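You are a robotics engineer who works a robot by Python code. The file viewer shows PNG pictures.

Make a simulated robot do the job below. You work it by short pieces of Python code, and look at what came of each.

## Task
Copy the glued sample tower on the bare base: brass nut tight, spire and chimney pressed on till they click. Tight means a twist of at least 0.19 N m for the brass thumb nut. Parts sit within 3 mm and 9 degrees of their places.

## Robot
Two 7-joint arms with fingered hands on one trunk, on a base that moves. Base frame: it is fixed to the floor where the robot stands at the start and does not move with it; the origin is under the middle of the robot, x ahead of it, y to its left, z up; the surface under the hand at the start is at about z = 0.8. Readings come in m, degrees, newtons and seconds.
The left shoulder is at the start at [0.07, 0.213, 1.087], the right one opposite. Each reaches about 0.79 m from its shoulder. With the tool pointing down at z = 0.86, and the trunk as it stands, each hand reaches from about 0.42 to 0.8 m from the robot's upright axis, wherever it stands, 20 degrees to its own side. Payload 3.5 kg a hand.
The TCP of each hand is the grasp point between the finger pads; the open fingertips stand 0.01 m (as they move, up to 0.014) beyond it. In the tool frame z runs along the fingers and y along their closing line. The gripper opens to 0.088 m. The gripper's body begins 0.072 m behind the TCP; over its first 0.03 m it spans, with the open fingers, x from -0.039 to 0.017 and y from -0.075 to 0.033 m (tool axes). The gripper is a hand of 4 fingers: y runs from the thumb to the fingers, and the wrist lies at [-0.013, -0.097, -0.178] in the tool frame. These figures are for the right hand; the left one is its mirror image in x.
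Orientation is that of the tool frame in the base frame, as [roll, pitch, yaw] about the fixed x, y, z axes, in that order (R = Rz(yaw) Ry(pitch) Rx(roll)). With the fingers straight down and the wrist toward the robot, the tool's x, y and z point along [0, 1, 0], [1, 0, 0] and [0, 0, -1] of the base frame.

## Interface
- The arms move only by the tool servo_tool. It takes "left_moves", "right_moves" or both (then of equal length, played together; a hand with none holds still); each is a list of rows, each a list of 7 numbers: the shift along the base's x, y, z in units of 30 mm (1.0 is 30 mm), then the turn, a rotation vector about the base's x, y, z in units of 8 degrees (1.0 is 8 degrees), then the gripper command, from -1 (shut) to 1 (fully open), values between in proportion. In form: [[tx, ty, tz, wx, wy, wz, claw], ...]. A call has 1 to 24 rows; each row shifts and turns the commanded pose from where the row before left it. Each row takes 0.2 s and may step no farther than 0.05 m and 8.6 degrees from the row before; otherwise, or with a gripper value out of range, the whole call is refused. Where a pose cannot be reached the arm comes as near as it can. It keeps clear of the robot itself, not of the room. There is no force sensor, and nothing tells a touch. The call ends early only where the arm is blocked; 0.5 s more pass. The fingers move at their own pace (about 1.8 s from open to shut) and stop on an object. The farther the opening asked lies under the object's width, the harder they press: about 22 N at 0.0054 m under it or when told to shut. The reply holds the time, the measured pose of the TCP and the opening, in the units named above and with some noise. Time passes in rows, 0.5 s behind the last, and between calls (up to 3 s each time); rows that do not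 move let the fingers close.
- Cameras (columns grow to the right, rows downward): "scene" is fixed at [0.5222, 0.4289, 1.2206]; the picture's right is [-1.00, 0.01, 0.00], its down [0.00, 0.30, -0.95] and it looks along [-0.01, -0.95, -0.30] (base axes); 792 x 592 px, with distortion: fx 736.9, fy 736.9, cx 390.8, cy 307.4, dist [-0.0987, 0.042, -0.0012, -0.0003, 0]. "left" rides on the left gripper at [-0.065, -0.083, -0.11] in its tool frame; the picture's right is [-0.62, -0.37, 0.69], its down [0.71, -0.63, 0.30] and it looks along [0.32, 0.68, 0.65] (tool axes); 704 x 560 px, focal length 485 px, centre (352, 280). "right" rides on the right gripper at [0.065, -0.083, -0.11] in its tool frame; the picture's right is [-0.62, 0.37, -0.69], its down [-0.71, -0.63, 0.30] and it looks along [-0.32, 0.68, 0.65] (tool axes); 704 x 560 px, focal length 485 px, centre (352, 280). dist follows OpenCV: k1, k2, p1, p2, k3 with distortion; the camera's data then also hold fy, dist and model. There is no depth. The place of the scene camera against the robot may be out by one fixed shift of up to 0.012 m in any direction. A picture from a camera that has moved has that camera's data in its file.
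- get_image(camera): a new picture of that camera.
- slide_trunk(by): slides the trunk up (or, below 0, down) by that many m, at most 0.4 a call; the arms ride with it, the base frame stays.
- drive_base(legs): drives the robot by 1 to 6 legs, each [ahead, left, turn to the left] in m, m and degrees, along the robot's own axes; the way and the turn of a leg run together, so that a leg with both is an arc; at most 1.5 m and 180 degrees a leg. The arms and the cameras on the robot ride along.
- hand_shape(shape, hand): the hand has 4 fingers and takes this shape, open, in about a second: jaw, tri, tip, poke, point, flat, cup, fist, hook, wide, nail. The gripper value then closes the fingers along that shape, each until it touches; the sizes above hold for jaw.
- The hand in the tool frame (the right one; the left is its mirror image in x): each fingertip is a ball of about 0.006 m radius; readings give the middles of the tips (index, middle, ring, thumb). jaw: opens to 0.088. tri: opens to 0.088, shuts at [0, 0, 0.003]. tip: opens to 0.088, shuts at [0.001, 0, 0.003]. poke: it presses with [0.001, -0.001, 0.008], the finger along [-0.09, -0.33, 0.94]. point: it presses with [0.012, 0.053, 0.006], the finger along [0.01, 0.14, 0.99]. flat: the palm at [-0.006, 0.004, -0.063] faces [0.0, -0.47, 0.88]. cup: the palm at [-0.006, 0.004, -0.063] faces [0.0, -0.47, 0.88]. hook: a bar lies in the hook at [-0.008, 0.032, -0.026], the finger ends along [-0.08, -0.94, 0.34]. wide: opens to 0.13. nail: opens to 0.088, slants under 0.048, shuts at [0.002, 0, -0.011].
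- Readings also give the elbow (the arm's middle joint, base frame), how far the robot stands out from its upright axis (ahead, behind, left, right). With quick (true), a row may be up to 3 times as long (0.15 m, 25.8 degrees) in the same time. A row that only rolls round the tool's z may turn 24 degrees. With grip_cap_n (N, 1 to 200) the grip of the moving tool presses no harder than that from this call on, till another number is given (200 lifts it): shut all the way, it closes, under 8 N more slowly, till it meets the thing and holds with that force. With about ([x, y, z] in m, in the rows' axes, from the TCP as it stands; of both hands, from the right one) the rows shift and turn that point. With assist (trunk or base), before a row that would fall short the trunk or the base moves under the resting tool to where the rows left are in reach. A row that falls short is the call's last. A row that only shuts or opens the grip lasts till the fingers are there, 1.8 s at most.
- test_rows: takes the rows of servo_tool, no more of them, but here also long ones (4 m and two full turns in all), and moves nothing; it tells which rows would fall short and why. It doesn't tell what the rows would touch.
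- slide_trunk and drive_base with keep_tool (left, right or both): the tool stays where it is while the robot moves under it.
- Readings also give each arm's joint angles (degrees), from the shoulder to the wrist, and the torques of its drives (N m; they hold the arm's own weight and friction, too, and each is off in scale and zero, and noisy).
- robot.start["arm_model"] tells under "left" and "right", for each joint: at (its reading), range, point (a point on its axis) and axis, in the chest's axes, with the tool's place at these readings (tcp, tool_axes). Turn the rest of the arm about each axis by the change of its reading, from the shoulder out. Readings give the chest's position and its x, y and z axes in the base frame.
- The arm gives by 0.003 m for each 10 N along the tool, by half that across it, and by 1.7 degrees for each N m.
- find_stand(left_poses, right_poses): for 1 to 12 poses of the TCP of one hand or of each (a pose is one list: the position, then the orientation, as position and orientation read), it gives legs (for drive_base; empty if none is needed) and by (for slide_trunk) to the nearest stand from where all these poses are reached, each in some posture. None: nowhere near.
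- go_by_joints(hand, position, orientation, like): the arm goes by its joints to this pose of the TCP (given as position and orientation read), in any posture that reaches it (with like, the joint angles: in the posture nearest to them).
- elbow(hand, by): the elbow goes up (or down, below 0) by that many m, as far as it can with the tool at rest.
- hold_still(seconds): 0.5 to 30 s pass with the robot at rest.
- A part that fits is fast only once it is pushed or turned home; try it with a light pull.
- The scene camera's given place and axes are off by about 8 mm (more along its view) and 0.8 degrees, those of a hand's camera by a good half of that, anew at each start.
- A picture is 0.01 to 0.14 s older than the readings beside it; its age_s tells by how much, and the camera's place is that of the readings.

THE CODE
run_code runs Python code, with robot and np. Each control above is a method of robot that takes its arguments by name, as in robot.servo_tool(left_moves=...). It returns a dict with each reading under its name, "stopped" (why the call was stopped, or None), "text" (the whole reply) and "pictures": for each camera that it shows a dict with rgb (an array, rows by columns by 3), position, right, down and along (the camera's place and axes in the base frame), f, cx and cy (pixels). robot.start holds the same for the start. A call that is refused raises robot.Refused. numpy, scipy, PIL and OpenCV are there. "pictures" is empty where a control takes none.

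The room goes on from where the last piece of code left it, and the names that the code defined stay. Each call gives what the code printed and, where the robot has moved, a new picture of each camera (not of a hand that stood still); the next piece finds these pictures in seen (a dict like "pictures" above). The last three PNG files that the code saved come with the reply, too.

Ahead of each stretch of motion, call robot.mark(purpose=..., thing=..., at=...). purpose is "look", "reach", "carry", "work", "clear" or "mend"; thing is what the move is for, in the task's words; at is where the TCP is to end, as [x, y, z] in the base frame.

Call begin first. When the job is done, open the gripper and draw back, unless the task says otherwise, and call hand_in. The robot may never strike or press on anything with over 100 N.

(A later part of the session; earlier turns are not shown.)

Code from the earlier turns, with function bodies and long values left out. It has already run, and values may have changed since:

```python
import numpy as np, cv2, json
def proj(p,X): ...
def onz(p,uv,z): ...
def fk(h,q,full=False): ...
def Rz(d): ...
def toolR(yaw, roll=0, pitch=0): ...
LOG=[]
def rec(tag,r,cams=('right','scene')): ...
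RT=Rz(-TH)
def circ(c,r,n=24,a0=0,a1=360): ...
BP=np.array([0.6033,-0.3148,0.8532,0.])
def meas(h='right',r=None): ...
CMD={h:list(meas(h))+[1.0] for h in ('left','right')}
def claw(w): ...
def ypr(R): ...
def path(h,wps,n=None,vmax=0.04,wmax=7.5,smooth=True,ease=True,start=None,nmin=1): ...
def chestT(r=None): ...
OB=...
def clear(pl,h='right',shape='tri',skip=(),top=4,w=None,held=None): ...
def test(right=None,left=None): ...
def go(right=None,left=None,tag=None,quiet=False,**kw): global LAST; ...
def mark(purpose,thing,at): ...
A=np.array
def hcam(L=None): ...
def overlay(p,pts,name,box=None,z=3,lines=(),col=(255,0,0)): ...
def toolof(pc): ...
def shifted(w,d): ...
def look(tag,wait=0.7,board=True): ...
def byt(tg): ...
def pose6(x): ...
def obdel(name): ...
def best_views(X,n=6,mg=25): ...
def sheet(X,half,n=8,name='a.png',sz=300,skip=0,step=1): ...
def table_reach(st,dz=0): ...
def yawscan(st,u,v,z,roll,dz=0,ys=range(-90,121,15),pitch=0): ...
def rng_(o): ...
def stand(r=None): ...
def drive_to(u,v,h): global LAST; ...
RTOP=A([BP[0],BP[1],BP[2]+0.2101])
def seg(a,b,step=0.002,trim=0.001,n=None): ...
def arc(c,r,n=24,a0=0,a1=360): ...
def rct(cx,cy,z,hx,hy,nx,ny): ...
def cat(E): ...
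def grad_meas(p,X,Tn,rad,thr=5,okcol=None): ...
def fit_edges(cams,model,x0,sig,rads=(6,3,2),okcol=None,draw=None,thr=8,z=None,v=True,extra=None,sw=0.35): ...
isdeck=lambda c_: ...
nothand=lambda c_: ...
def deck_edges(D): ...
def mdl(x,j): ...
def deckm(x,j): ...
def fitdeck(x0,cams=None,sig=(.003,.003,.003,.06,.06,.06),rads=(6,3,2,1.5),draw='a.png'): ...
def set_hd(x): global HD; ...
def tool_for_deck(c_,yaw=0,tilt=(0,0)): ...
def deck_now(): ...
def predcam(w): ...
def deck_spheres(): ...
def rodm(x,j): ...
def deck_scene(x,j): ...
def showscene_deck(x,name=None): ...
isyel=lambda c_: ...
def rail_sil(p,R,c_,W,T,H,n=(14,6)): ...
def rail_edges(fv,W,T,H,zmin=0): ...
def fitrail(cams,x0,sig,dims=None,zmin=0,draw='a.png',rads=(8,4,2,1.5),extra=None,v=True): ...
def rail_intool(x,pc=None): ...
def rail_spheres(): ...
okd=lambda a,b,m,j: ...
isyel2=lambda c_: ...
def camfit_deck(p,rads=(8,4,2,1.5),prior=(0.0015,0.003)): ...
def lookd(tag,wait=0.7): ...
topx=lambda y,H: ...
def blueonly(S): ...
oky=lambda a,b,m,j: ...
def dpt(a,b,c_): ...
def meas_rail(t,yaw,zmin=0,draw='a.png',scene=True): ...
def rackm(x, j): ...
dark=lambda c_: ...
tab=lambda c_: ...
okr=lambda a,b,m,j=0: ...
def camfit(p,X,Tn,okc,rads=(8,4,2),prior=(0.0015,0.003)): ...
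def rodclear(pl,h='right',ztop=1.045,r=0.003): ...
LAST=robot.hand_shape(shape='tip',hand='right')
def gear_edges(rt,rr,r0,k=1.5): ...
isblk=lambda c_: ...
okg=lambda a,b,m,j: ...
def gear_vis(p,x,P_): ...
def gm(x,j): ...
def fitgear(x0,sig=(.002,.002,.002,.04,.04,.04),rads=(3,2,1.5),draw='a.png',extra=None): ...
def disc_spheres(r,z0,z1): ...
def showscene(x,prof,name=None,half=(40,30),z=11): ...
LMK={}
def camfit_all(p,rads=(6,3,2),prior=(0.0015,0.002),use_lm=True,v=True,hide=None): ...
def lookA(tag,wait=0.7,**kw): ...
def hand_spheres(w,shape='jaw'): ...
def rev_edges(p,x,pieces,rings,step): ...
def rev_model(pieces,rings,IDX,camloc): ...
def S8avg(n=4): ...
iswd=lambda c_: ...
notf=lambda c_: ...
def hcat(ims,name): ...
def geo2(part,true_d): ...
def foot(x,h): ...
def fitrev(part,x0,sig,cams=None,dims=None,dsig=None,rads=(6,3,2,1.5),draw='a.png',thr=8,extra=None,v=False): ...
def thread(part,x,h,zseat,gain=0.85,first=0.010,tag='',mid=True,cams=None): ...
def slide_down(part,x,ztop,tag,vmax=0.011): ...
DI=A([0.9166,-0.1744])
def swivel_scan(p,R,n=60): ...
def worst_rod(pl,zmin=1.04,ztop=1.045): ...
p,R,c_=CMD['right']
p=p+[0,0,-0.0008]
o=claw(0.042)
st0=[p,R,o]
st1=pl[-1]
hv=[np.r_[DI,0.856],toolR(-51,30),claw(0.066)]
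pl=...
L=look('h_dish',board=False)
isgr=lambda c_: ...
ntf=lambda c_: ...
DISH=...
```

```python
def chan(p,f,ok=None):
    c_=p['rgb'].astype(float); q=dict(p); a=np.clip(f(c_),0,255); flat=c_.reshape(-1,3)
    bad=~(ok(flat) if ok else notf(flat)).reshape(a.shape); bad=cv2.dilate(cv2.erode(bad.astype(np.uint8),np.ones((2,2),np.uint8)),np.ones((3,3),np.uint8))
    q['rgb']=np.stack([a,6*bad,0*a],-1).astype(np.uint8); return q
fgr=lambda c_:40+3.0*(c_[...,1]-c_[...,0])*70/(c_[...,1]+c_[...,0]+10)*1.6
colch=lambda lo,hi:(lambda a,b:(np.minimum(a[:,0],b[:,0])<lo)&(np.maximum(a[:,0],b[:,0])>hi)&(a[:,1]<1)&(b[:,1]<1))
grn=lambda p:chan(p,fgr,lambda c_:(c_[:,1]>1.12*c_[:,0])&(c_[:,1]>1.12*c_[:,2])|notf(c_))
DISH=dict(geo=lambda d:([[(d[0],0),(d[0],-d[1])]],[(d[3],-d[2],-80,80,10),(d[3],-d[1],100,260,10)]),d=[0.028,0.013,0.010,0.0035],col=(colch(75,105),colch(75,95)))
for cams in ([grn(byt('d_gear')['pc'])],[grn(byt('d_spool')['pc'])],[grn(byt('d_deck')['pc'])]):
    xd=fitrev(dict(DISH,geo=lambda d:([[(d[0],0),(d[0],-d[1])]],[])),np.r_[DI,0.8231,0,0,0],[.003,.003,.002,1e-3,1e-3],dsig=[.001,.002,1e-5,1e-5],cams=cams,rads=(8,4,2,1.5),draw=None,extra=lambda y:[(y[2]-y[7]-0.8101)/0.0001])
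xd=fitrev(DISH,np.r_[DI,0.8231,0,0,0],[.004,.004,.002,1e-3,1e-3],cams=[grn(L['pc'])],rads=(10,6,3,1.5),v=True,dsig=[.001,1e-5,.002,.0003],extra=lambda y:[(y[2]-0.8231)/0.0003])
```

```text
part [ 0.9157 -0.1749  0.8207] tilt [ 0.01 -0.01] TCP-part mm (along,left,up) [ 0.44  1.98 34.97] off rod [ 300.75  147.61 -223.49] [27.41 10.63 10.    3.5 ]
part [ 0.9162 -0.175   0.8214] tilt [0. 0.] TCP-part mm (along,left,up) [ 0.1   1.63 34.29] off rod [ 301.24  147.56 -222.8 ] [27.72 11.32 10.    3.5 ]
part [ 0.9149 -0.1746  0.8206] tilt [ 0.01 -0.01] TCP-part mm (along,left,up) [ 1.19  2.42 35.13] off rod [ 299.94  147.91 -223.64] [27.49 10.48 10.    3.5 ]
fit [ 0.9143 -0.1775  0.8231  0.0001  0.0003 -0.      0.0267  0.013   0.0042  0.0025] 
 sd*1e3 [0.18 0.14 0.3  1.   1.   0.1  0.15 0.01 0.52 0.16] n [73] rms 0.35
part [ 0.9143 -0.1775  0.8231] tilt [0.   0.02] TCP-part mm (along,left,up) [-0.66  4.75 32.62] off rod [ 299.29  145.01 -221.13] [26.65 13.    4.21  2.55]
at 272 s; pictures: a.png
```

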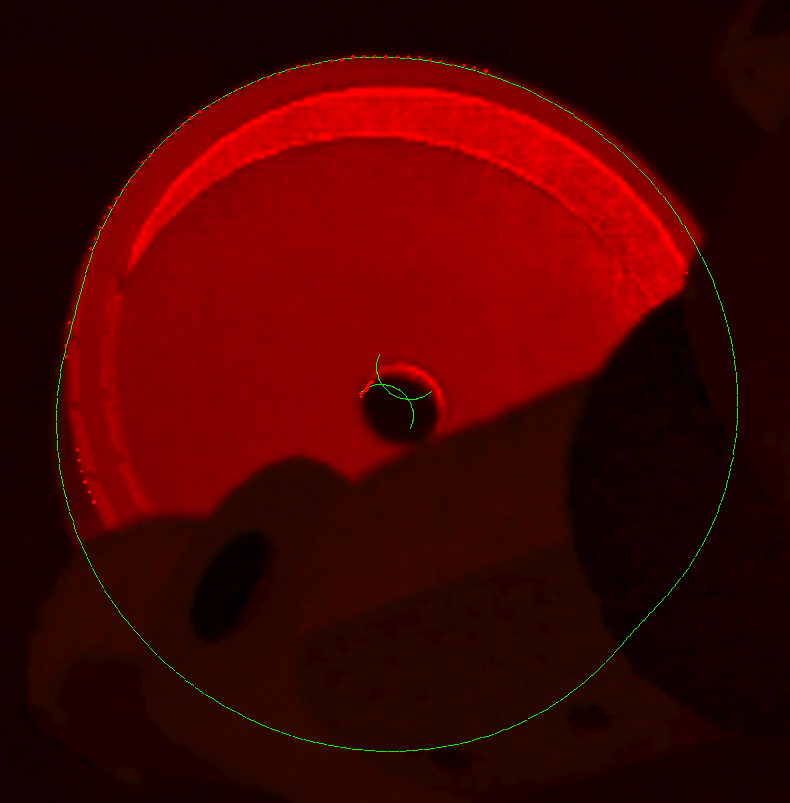

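```python
pc=L['pc']; c0=onz(pc,(311.3,420.8),0.8131); print(c0)
DI1=dict(geo=lambda d:([],[(d[2],0,110,250,40),(d[2],-d[3],125,235,30),(d[4],-d[3],0,360,24)]),d=[0.028,0.012,0.025,0.009,0.0035],col=(lambda a,b:(isgr(a)|isgr(b))&ntf(a)&ntf(b),None))
def fitdish(x0,sig,dsig=None,rads=(3,2,1.5),draw='a.png',extra=None,scene=False,L=None):
    pc=(L or LOG[-1])['pc']; cams=[pc,grn(pc)]+([grn(S8avg())] if scene else []); d0=A(DI1['d']); nd=5 if dsig is not None else 0
    xin=np.r_[x0[:6],d0[:nd]]; sg=np.r_[sig[:5],1e-4,dsig if nd else []]; dd=lambda y:y[6:] if nd else d0
    Rb,c_=pose6(xin[:6]); cl=Rb.T@(pc['position']-c_); IDX=rev_edges(cams[2],xin,[[(d0[0],0),(d0[0],-d0[1])]],[],1.0) if scene else None
    def md(y,j):
        d=dd(y)
        P_,T_=rev_model([],DI1['geo'](d)[1],[],cl) if j==0 else (rev_model([],[(d[0],0,85,275,50)],[],cl) if j==1 else rev_model([[(d[0],0),(d[0],-d[1])]],[],IDX,cl))
        Rb,c_=pose6(y[:6]); return P_@Rb.T+c_,T_@Rb.T
    okc=lambda a,b,m,j:DI1['col'][0](a,b) if j==0 else colch(75,100)(a,b)
    x=fit_edges(cams,md,xin,sg,rads=rads,okcol=okc,draw=draw,extra=extra); tp,tR=toolof(pc)
    print('part',x[:3].round(4),'tilt',np.degrees(x[3:5]).round(2),'TCP-part mm (along,left,up)',(Rz(-ypr(tR)[0])@(tp-x[:3])*1000).round(2),'off rod',((x[:3]-RTOP)*1000).round(2),(x[6:]*1000).round(2)); return x
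xd=fitdish(np.r_[c0[:2],0.8221,0,0,0],[.002,.002,1e-5,1e-4,1e-4],dsig=[.001,1e-5,.001,.001,.0005],rads=(4,2.5,2,1.5))
```

```text
[ 0.9134 -0.1782  0.8131]
fit [ 0.9134 -0.1781  0.8221 -0.     -0.      0.      0.0279  0.012   0.025   0.0089  0.0036] 
 sd*1e3 [0.08 0.06 0.01 0.1  0.1  0.1  0.08 0.01 0.08 0.08 0.08] n [62, 34] rms 0.15
part [ 0.9134 -0.1781  0.8221] tilt [-0. -0.] TCP-part mm (along,left,up) [-0.59  5.81 33.61] off rod [ 298.42  144.4  -222.13] [27.91 12.   25.03  8.94  3.61]
at 272 s; pictures: a.png
```

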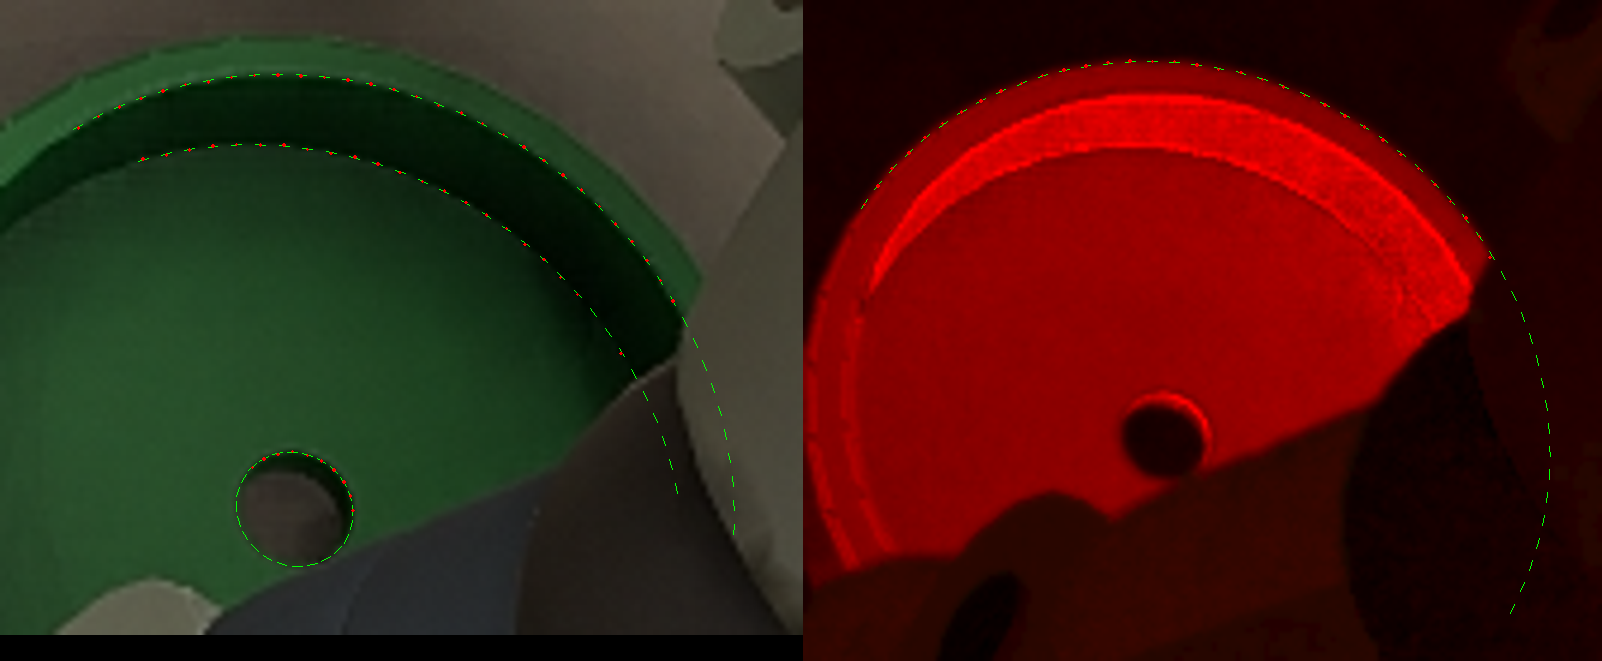

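```python
DI1['d']=[0.0279,0.012,0.025,0.009,0.0036]; xd=xd[:6]; yD=-51
g=xd[:3]+Rz(yD)@A([0,-0.0017,-0.0012])
pl=path('right',[(g+[0,0,0.016],toolR(yD,30),claw(0.068)),(g,toolR(yD,30),claw(0.066))],vmax=0.011); go(pl); L=look('g_dish',board=False); print(LAST['right_fingertips'])
xd=fitdish(xd,[.003,.003,.002,.003,.003],rads=(8,4,2,1.5))
```

```text
t273.0 right at [ 0.9142 -0.1785  0.822 ] ypr [-50.9  29.8  -0.3] err mm [2.1 0.7 1.1] deg [-0.33 -0.01 -0.05] w 0.0677 
  q [90.3, -1.0, 39.0, 23.0, 44.7, -2.6, 24.7] tq [18.41, -0.18, 1.04, -4.19, -0.34, 0.4, 0.02] elb [ 0.519 -0.226  1.062] chest [ 0.1281 -0.0993  1.0859]
[g_dish] pose [ 0.9126 -0.179   0.8206] [-51.05  29.86  -0.23] nb 0 | est-cmd mm [ 0.52  0.17 -0.35] deg [-0.24 -0.02 -0.16] | rep-est [ 0.78  0.25 -0.52] w 0.0677
[[-0.0001, 0.0392, 0.0033], [-0.0078, -0.0036, -0.0401], [-0.021, -0.0058, -0.0468], [-0.0003, -0.04, 0.0023]]
fit [ 0.9144 -0.1776  0.8213 -0.0001  0.001  -0.    ] 
 sd*1e3 [0.13 0.11 0.18 2.29 2.43 0.1 ] n [71, 30] rms 0.18
part [ 0.9144 -0.1776  0.8213] tilt [-0.    0.06] TCP-part mm (along,left,up) [ 0.01 -2.31 -0.73] off rod [ 299.41  144.95 -222.94] []
at 273 s; pictures: scene, right, a.png
```

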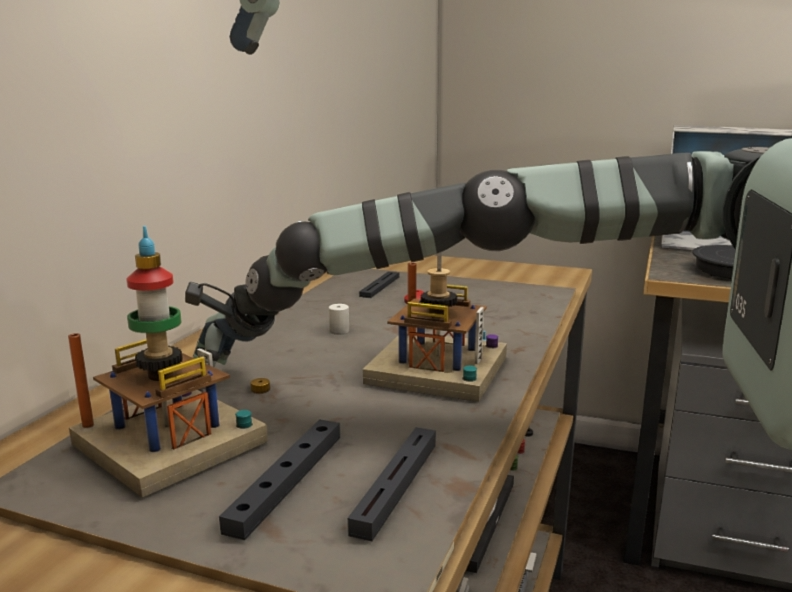

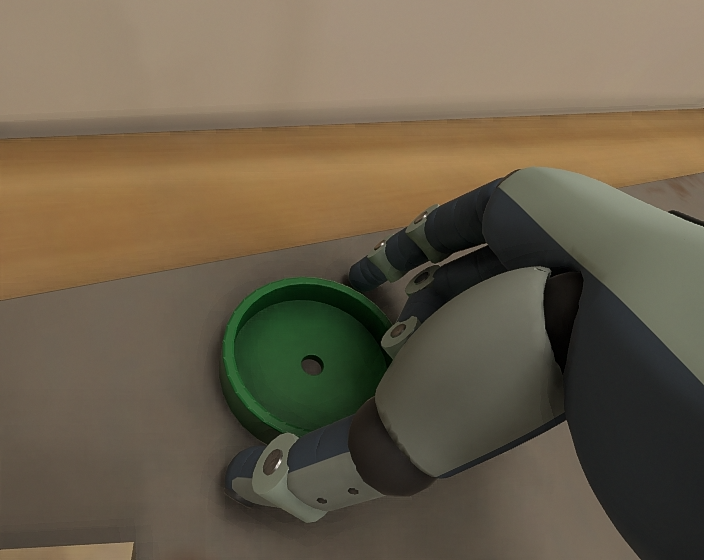

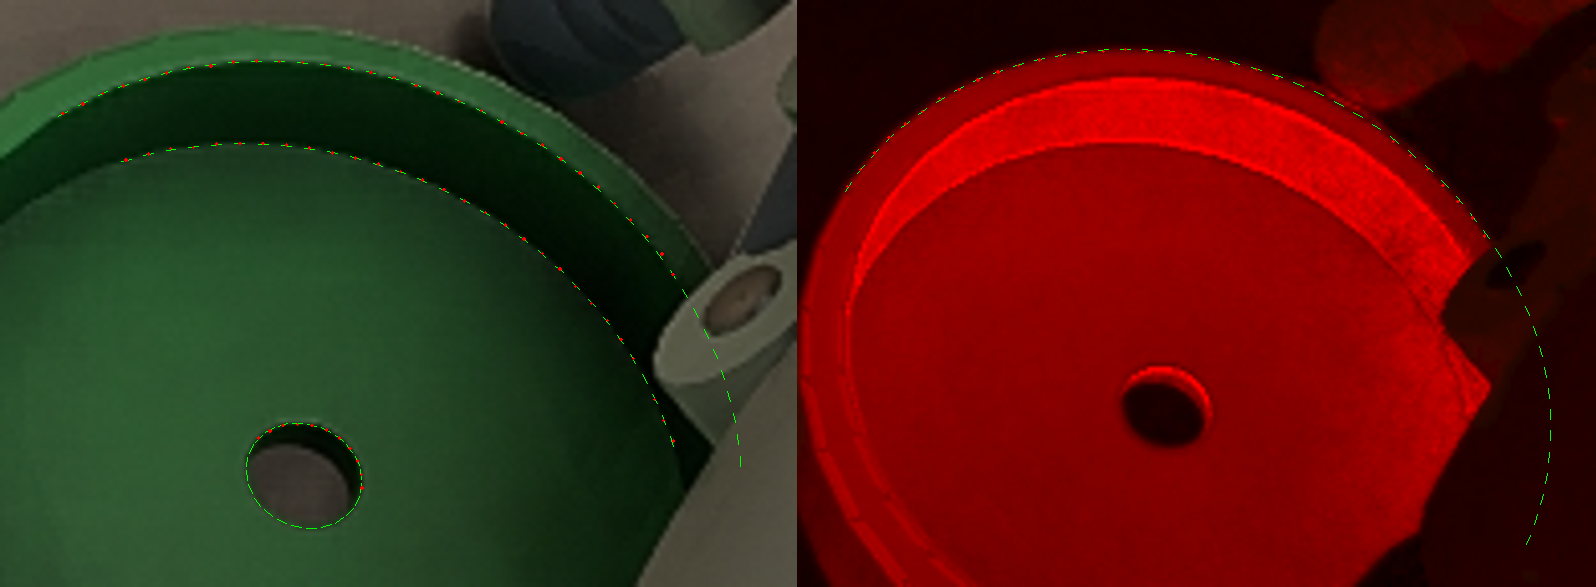

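```python
w=shifted(CMD['right'],Rz(yD)@A([0,0.0003,-0.0007]))
go([w,[w[0],w[1],-1.0]],grip_cap_n=8,quiet=True); L=look('c_dish',board=False); print(LAST['right_fingertips'])
xd=fitdish(xd,[.003,.003,.002,.04,.04],rads=(6,3,2,1.5),draw=None); set_hd(xd)
if np.hypot(*xd[3:5])<0.1 and 0.045<LAST['right_grip_width']<0.06:
    mark('carry','green dish',[BP[0],BP[1],0.968]); obdel('dish'); w=CMD['right']
    go([shifted(w,[0,0,0.003]),shifted(w,[-0.001,0,0.012]),shifted(w,[-0.004,0,0.027])],quiet=True); L=look('l_dish',board=False); print(LAST['right_fingertips'])
    xd=fitdish(deck_now(),[.003,.003,.002,.1,.1],rads=(6,3,2,1.5))
```

```text
[c_dish] pose [ 0.9132 -0.1788  0.8198] [-51.12  29.87  -0.18] nb 0 | est-cmd mm [ 0.34  0.06 -0.03] deg [-0.2   0.   -0.21] | rep-est [ 0.51  0.1  -0.05] w 0.0506
[[0.0003, 0.0269, 0.0018], [-0.0072, -0.0034, -0.042], [-0.0212, -0.005, -0.0485], [0.0006, -0.035, 0.0036]]
fit [ 0.9136 -0.1762  0.8211  0.0006  0.0074 -0.    ] 
 sd*1e3 [0.14 0.11 0.2  3.56 4.04 0.1 ] n [73, 26] rms 0.18
part [ 0.9136 -0.1762  0.8211] tilt [0.04 0.42] TCP-part mm (along,left,up) [ 1.71 -1.91 -1.25] off rod [ 298.61  146.28 -223.16] []
[l_dish] pose [ 0.9086 -0.1791  0.8472] [-50.98  29.89  -0.29] nb 0 | est-cmd mm [-0.55 -0.37  0.35] deg [-0.26 -0.07 -0.12] | rep-est [-0.83 -0.56  0.53] w 0.0493
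[[0.0003, 0.0269, 0.0018], [-0.0069, -0.0019, -0.0507], [-0.0207, -0.0042, -0.0549], [0.0004, -0.0338, 0.0028]]
fit [ 0.9093 -0.177   0.8483 -0.0014  0.0072  0.0015] 
 sd*1e3 [0.12 0.09 0.18 3.49 3.59 0.1 ] n [79, 30] rms 0.17
part [ 0.9093 -0.177   0.8483] tilt [-0.08  0.41] TCP-part mm (along,left,up) [ 1.22 -1.86 -1.14] off rod [ 294.32  145.5  -195.92] []
at 276 s; pictures: scene, right, a.png
```

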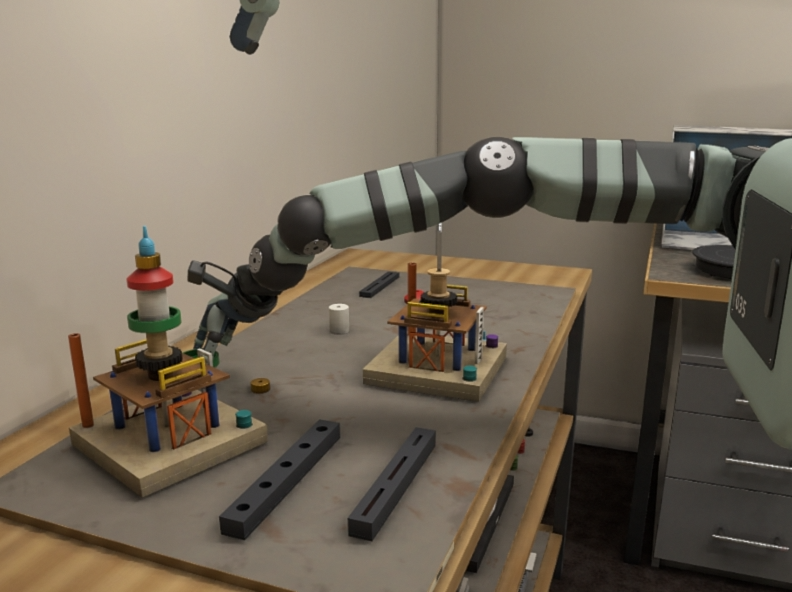

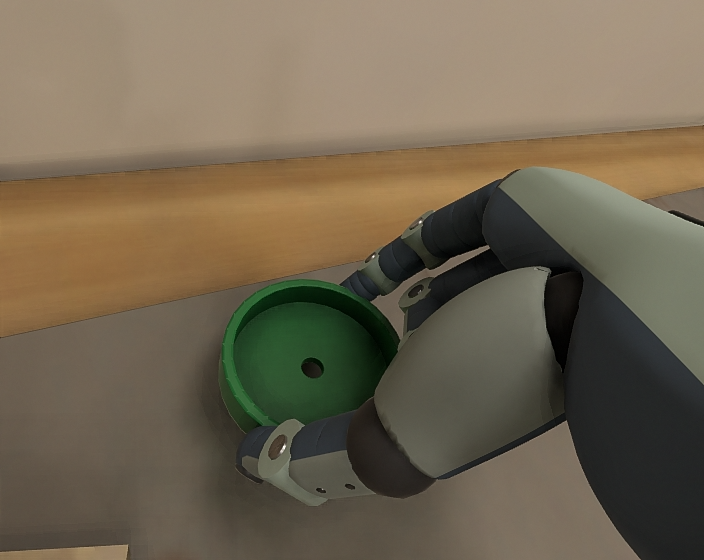

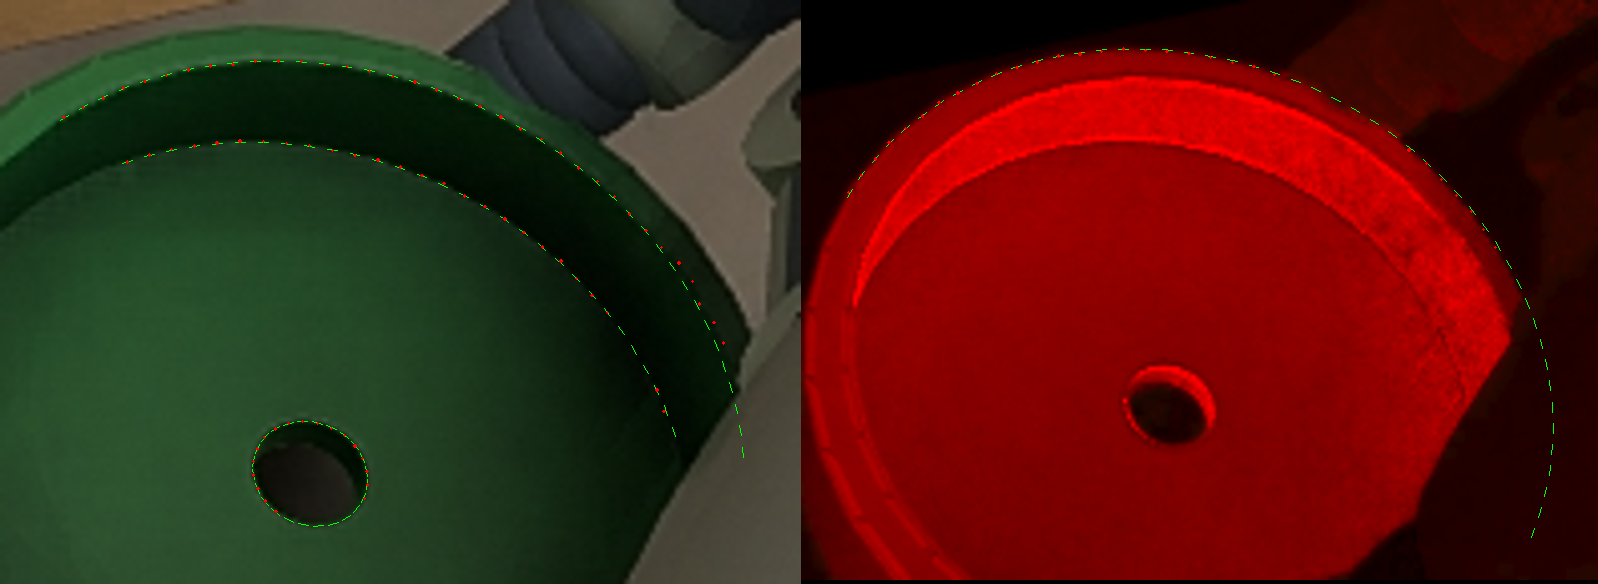

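```python
set_hd(xd); LMK.pop('dish',None); y0=np.degrees(xd[5]); yq=y0+44
hv=tool_for_deck(RTOP+[0,0,0.0165],yq)
pl=path('right',[tool_for_deck([0.90,-0.174,0.92],y0-1),tool_for_deck([0.86,-0.17,1.03],y0-1),tool_for_deck([0.73,-0.225,1.095],y0+17),tool_for_deck(RTOP+[0.01,0.008,0.028],yq),hv],vmax=0.038)
clear(pl,shape='tip',held=disc_spheres(0.028,-0.012,0),w=0.05,top=4); worst_rod(pl)
go(pl,quiet=True); L=lookA('o_dish'); xd=fitdish(deck_now(),[.003,.003,.002,.1,.1],rads=(6,3,2,1.5),scene=True); foot(xd,0.012)
```

```text
n 15 ik 0.2 q [163.  80.  52. 122.  71.  -8. -17.] clear mm: [('rod', 15, 14, 61), ('floor', 32, 1, 58), ('sample', 36, 3, 53), ('sampledeck', 41, 1, 53)]
worst forearm clearance [17, 11, 9, 12, 17, 18, 17, 26, 43, 65, 107, 119, 105, 89, 85]
  camfit n deck/board/lm 69 26 1 d mm [-0.61  1.72 -1.13] deg [ 0.03  0.03 -0.02] deck mm [ 0.3  -0.19] deg 0.21
[o_dish] pose [ 0.6141 -0.3242  1.0601] [-7.13 29.87  0.08] | est-cmd mm [-1.81  0.28  0.55] deg [-0.22 -0.02  0.03] w 0.0512 q [155.  80.  62. 122.  73.  -7. -17.]
fit [ 0.6137 -0.3227  1.061   0.0047 -0.0395  0.77  ] 
 sd*1e3 [0.07 0.05 0.06 2.7  2.53 0.1 ] n [88, 30, 73] rms 0.42
part [ 0.6137 -0.3227  1.061 ] tilt [ 0.27 -2.26] TCP-part mm (along,left,up) [ 0.61 -1.46 -0.9 ] off rod [-1.26 -0.19 16.79] []
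foot off rod mm [-1.32  0.28  4.8 ]
at 280 s; pictures: scene, right, a.png
```

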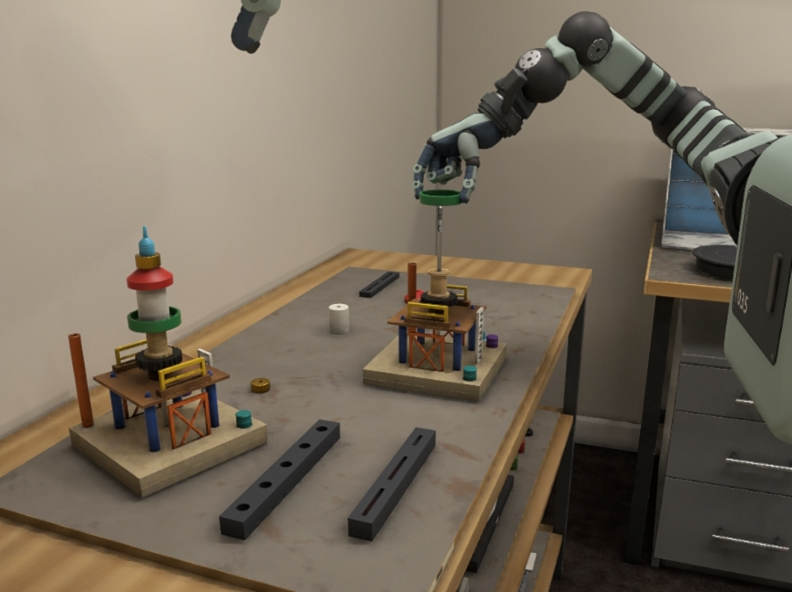

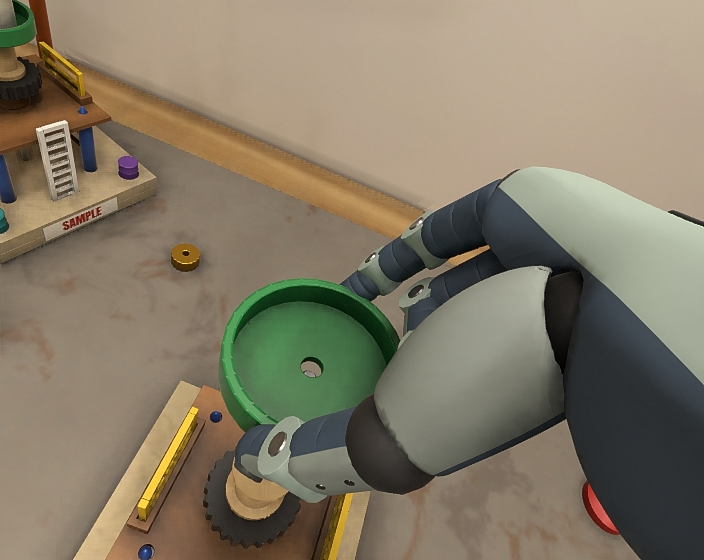

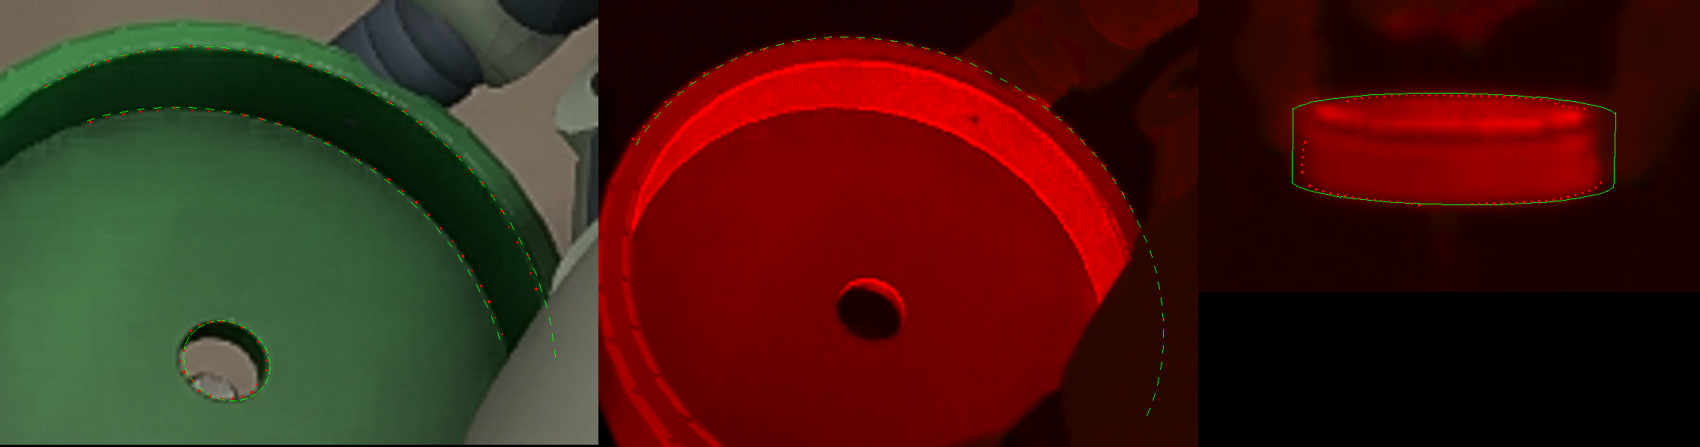

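```python
xd=fitdish(deck_now(),[.003,.003,.002,.1,.1],rads=(6,3,2,1.5),draw=None); foot(xd,0.012); pc=L['pc']
S8,i1=showscene(xd,[(0.028,0),(0.028,-0.012)]); Rb,c_=pose6(xd); c=proj(pc,(c_-Rb[:,2]*0.01)[None])[0]
i2=overlay(pc,[],None,np.r_[c-22,c+22],15,lines=[proj(pc,circ(RTOP,0.002,25,0,375)[0]),proj(pc,circ([0,0,-0.012],0.0036,25,0,375)[0]@Rb.T+c_)]); hcat([i1,i2],'a.png')
```

```text
fit [ 0.6137 -0.322   1.0609 -0.003   0.0081  0.77  ] 
 sd*1e3 [0.11 0.06 0.15 3.05 3.57 0.1 ] n [87, 32] rms 0.19
part [ 0.6137 -0.322   1.0609] tilt [-0.17  0.46] TCP-part mm (along,left,up) [ 0.76 -2.2  -0.79] off rod [-1.31  0.56 16.68] []
foot off rod mm [-1.28  0.47  4.68]
at 280 s; pictures: a.png
```

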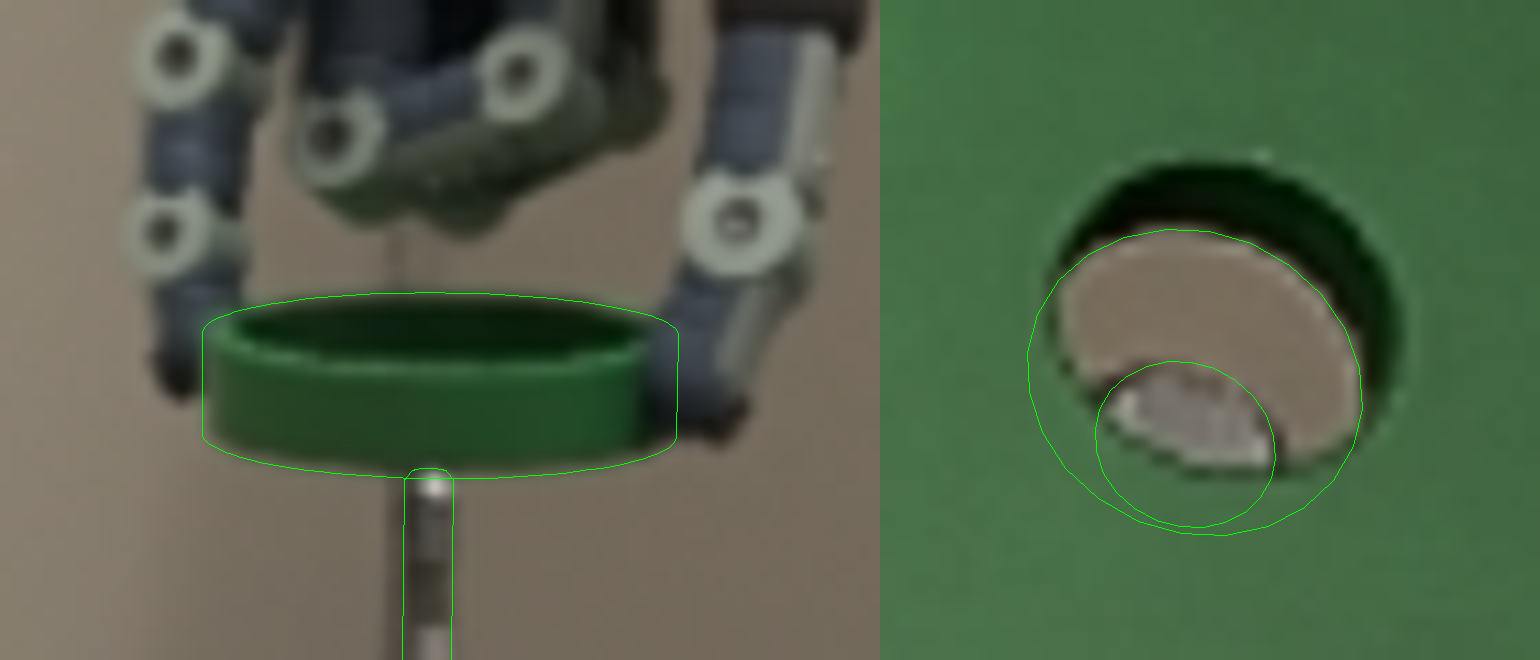

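```python
def thread2(fitf,x,h,gain=0.9,first=0.008,tag=''):
    set_hd(x); yw=np.degrees(x[5]); f=foot(x,h); t0=A([f[0]+gain*(RTOP[0]-f[0]),f[1]+gain*(RTOP[1]-f[1]),x[2]-0.0008]); w=tool_for_deck(t0,yw); gap=f[2]-RTOP[2]-0.0008
    go([w]+[shifted(w,[0,0,-d_]) for d_ in (gap*0.7,gap+0.0018,gap+0.0045,gap+first)],quiet=True); L=lookA('i_'+tag)
    x0=deck_now(); x=fitf(x0); f=foot(x,h)
    moved=np.degrees(np.hypot(*(x[3:5]-x0[3:5]))); dz=x[2]-x0[2]; print('moved in grip deg',round(moved,2),'mm',round(dz*1000,2))
    return x,(moved<2.5 and abs(dz)<0.0015 and f[2]<RTOP[2]-first+0.002)
def slide2(fitf,x,ztop,tag,vmax=0.011):
    set_hd(x); yw=np.degrees(x[5]); wa=tool_for_deck([RTOP[0],RTOP[1],x[2]-0.004],yw); wc=tool_for_deck([RTOP[0],RTOP[1],ztop],yw)
    go([wa]+path('right',[wc],start=wa,vmax=vmax),quiet=True); L=lookA('d_'+tag); return fitf(deck_now())
fd=lambda x0:fitdish(x0,[.002,.002,.002,.1,.1],rads=(5,3,2,1.5),draw=None)
xd,ok=thread2(fd,xd,0.012,tag='dish')
if ok: xd=slide2(fd,xd,0.9689,'dish'); showscene(xd,[(0.028,0),(0.028,-0.012)],'a.png',half=(45,40),z=9)
```

```text
foot off rod mm [-1.28  0.47  4.68]
  camfit n deck/board/lm 68 27 1 d mm [-0.75 -0.3  -0.14] deg [ 0.03  0.02 -0.02] deck mm [ 0.3  -0.06] deg 0.17
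[i_dish] pose [ 0.6161 -0.3246  1.0474] [-7.28 30.22  0.43] | est-cmd mm [ 0.76  0.18 -0.04] deg [-0.08  0.08  0.02] w 0.0512 q [154.  82.  60. 123.  72.  -6. -18.]
fit [ 0.6162 -0.3222  1.0477  0.009   0.0047  0.7703] 
 sd*1e3 [0.18 0.07 0.19 3.63 3.94 0.1 ] n [81, 32] rms 0.18
part [ 0.6162 -0.3222  1.0477] tilt [0.51 0.27] TCP-part mm (along,left,up) [ 0.13 -2.33 -0.28] off rod [1.27 0.28 3.43] []
foot off rod mm [ 1.16  0.23 -8.57]
moved in grip deg 0.48 mm -0.52
  camfit n deck/board/lm 57 26 1 d mm [ 0.59 -0.15  0.72] deg [ 0.01  0.04 -0.01] deck mm [ 0.27 -0.2 ] deg 0.07
[d_dish] pose [ 0.6152 -0.3252  0.9688] [-6.95 30.65 -0.11] | est-cmd mm [ 0.35 -0.36  0.19] deg [0.1  0.   0.06] w 0.0487 q [147.  90.  54. 128.  63.   5. -23.]
fit [ 0.6151 -0.3234  0.9694  0.0075 -0.0343  0.7714] 
 sd*1e3 [0.2  0.07 0.23 3.42 4.06 0.1 ] n [69, 29] rms 0.18
part [ 0.6151 -0.3234  0.9694] tilt [ 0.43 -1.97] TCP-part mm (along,left,up) [ 0.31 -1.83 -0.63] off rod [  0.1   -0.84 -74.8 ] []
at 284 s; pictures: scene, right, a.png
```

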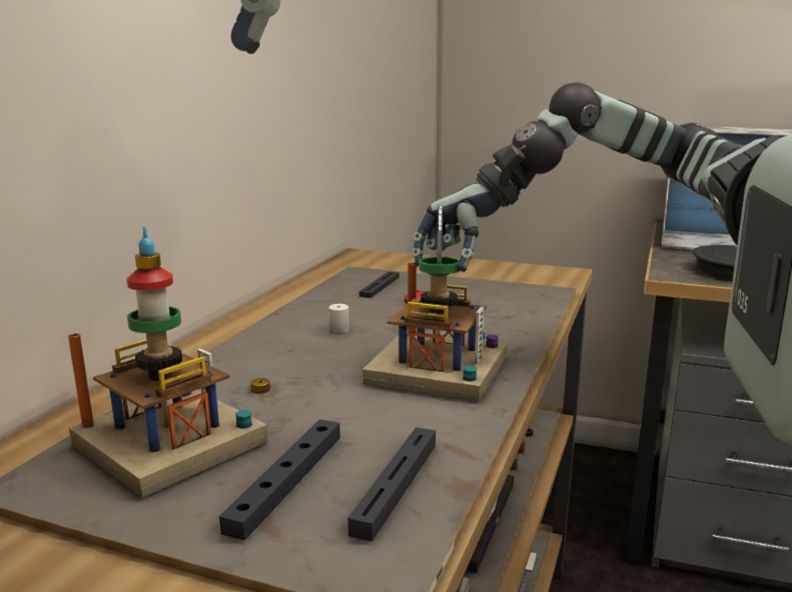

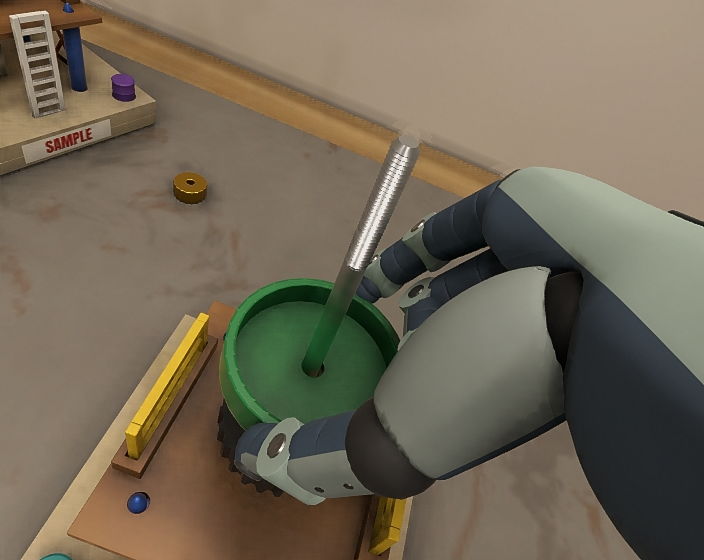

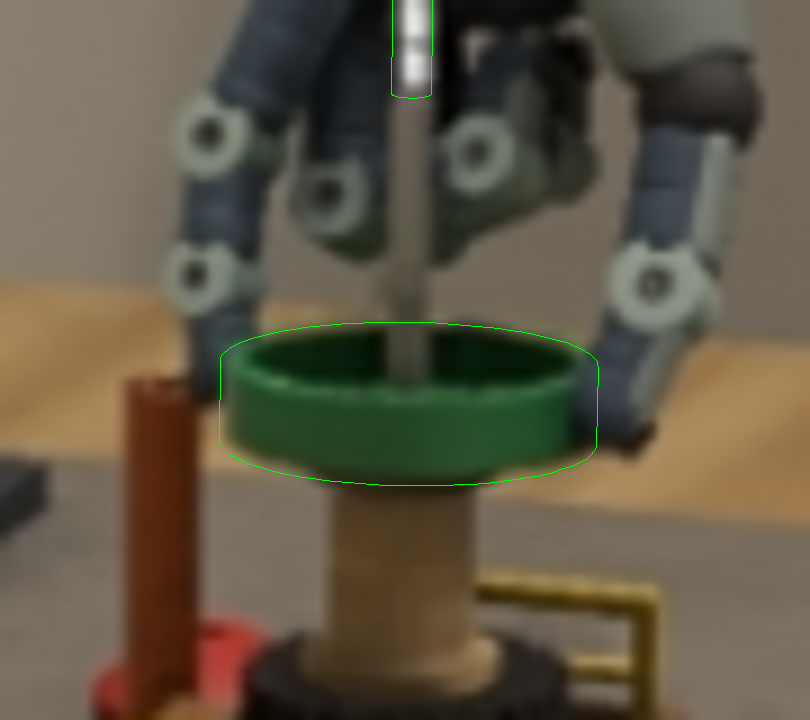

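```python
OB['dishT']=(BP[0],BP[1],0.028,0.9684)
LA=A([0.8137,-0.4261])
p,R,c_=CMD['right']; p=p+[0,0.0003,-0.0007]; o=claw(0.066); st0=[p,R,o]
hv=[np.r_[LA,0.878],toolR(-22,30),claw(0.044)]
pl=[[p,R,c_],st0,[p+[0,-0.002,0.008],R,o]]; st1=pl[-1]
pl+=path('right',[(p+[0,-0.012,0.026],None,o),(A([0.625,-0.40,1.01]),toolR(-10,30),claw(0.058)),(A([0.73,-0.45,0.995]),toolR(-18,30),claw(0.05)),(A([0.806,-0.432,0.925]),toolR(-22,30),claw(0.044)),hv],start=st1,vmax=0.04)
clear(pl[2:],shape='tip',top=7); rodclear(pl); worst_rod(pl); test(pl[:24])
sheet([0.7466,-0.6184,0.82],0.035,8,'a.png',step=2)
```

```text
n 11 ik 0.1 q [114.  62.  47.  75.  26.  -4. -28.] clear mm: [('dishT', 3, 1, 26), ('rod', 17, 1, 15), ('lantern', 18, 11, 26), ('spoolT', 19, 1, 26), ('gearT', 41, 1, 26), ('chimney', 50, 7, 26), ('railR', 54, 1, 21)]
rod clearance (forearm,hand): [(105, -4), (105, 21), (110, 23), (123, 28), (147, 42), (159, 62), (160, 83), (158, 101), (151, 99), (138, 95), (126, 97), (118, 104), (115, 105)] elbow [ 0.42  -0.519  1.134]
worst forearm clearance [78, 78, 80, 82, 65, 54, 44, 34, 25, 12, 2, -5, -7]
every row is in reach
right fingertips at the last pose, as now bent (base frame): [[0.629, -0.709, 0.876], [0.585, -0.711, 0.918], [0.574, -0.721, 0.916], [0.584, -0.665, 0.877]]
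at 284 s; pictures: scene, a.png
```

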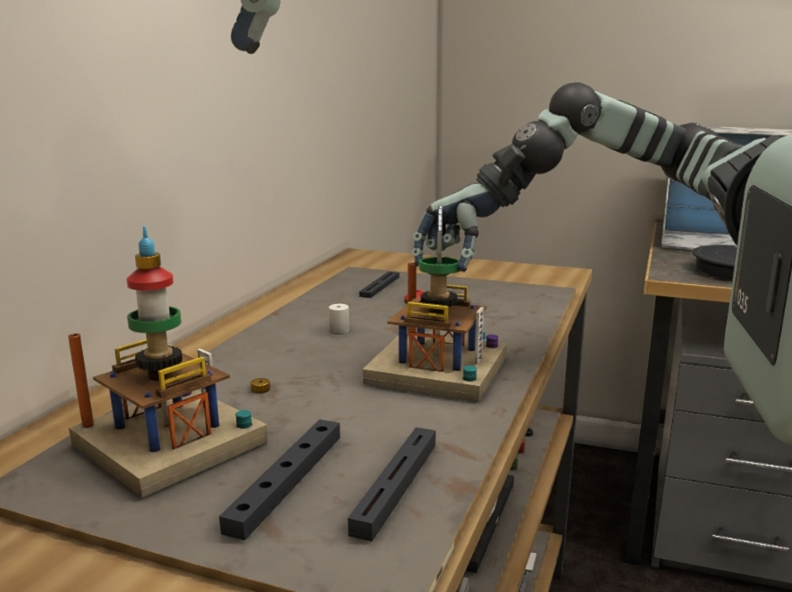

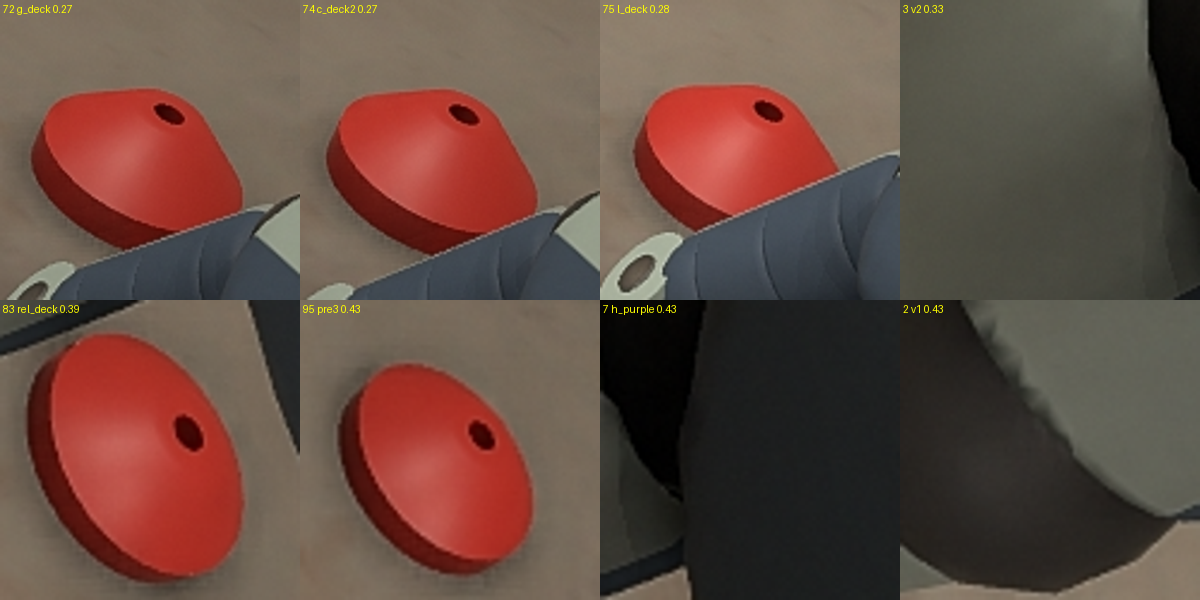

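```python
mark('clear','green dish',pl[5][0]); go(pl[:6],quiet=True); rec('rel_dish',LAST); LOG[-1]['pc']=hcam(); el=RT@LAST['right_elbow']; print(el)
if el[1]<-0.42:
    mark('reach','white lantern',np.r_[LA,0.849]); go(pl[6:]); L=look('h_lant',board=False)
```

```text
[ 0.2992 -0.5861  1.0967]
t288.3 right at [ 0.8151 -0.4257  0.879 ] ypr [-21.8  30.1  -0.1] err mm [1.4 0.4 1. ] deg [ 0.06 -0.12  0.15] w 0.0447 
  q [114.9, 62.7, 47.3, 75.8, 27.1, -4.1, -28.4] tq [12.44, -4.85, 6.36, -1.57, -0.98, 0.16, 0.04] elb [ 0.417 -0.52   1.132] chest [ 0.1267 -0.1004  1.0861]
[h_lant] pose [ 0.8142 -0.4263  0.8775] [-21.97  30.13  -0.08] nb 0 | est-cmd mm [ 0.46 -0.23 -0.54] deg [ 0.09 -0.11 -0.01] | rep-est [ 0.69 -0.35 -0.82] w 0.0447
at 288 s; pictures: scene, right
```

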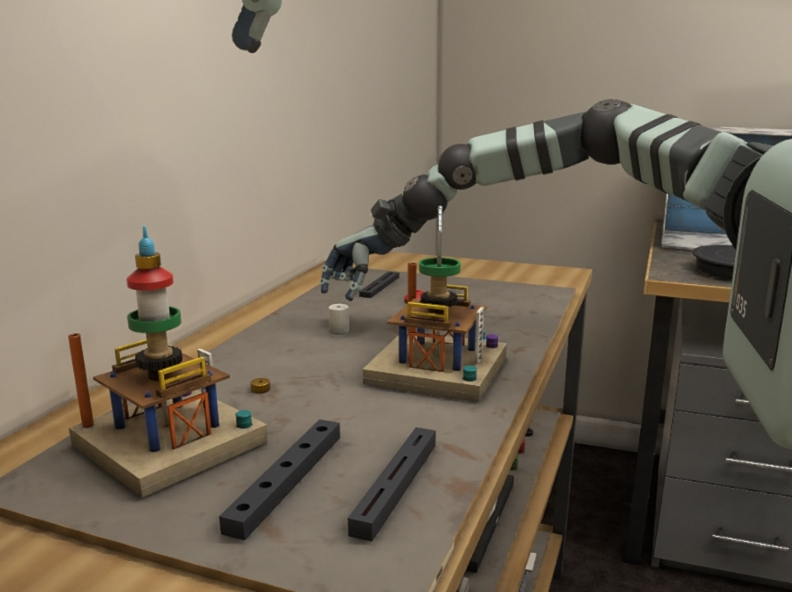

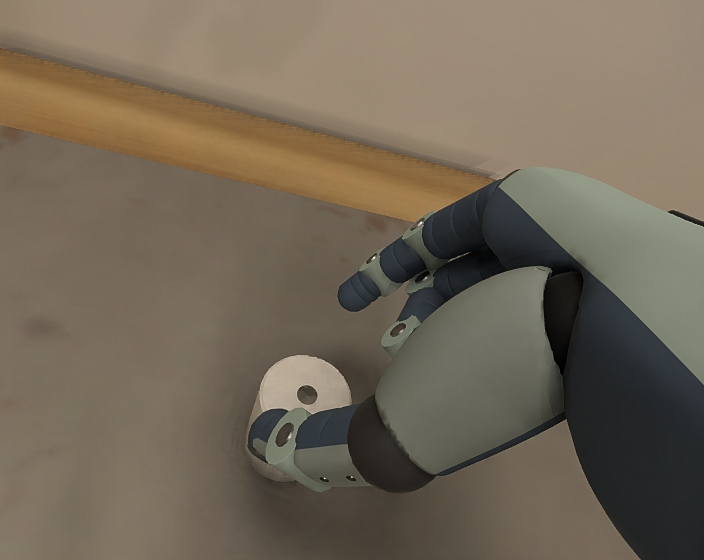

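```python
iswh=lambda c_:(c_[:,2]>85)&(c_[:,0]<1.33*c_[:,2])&(c_[:,0]>c_[:,1])
LANT=dict(geo=lambda d:([[(d[0],0),(d[0],-d[1])]],[(d[2],0,0,360,20),(d[0],0,-80,80,20)]),d=[0.016,0.042,0.0035],
  col=(lambda a,b:(iswh(a)|iswh(b))&notf(a)&notf(b),lambda a,b:(iswh(a)|iswh(b))&notf(a)&notf(b)))
for tg in ('stand2','pre3'):
    pass
xl=fitrev(LANT,np.r_[LA,0.8521,0,0,0],[.002,.002,.001,1e-3,1e-3],dsig=[.001,.001,.0005],cams=[L['pc'],byt('stand2')['pc'],S8avg()],v=True,thr=6)
```

```text
fit [ 0.8123 -0.4258  0.854  -0.0005 -0.0009  0.      0.0155  0.0335  0.0034] 
 sd*1e3 [0.07 0.03 0.1  0.97 0.85 0.1  0.02 0.15 0.04] n [114, 96, 61] rms 0.58
part [ 0.8123 -0.4258  0.854 ] tilt [-0.03 -0.05] TCP-part mm (along,left,up) [ 1.97  0.23 23.43] off rod [ 197.28 -103.29 -190.2 ] [15.46 33.48  3.44]
at 288 s; pictures: a.png
```

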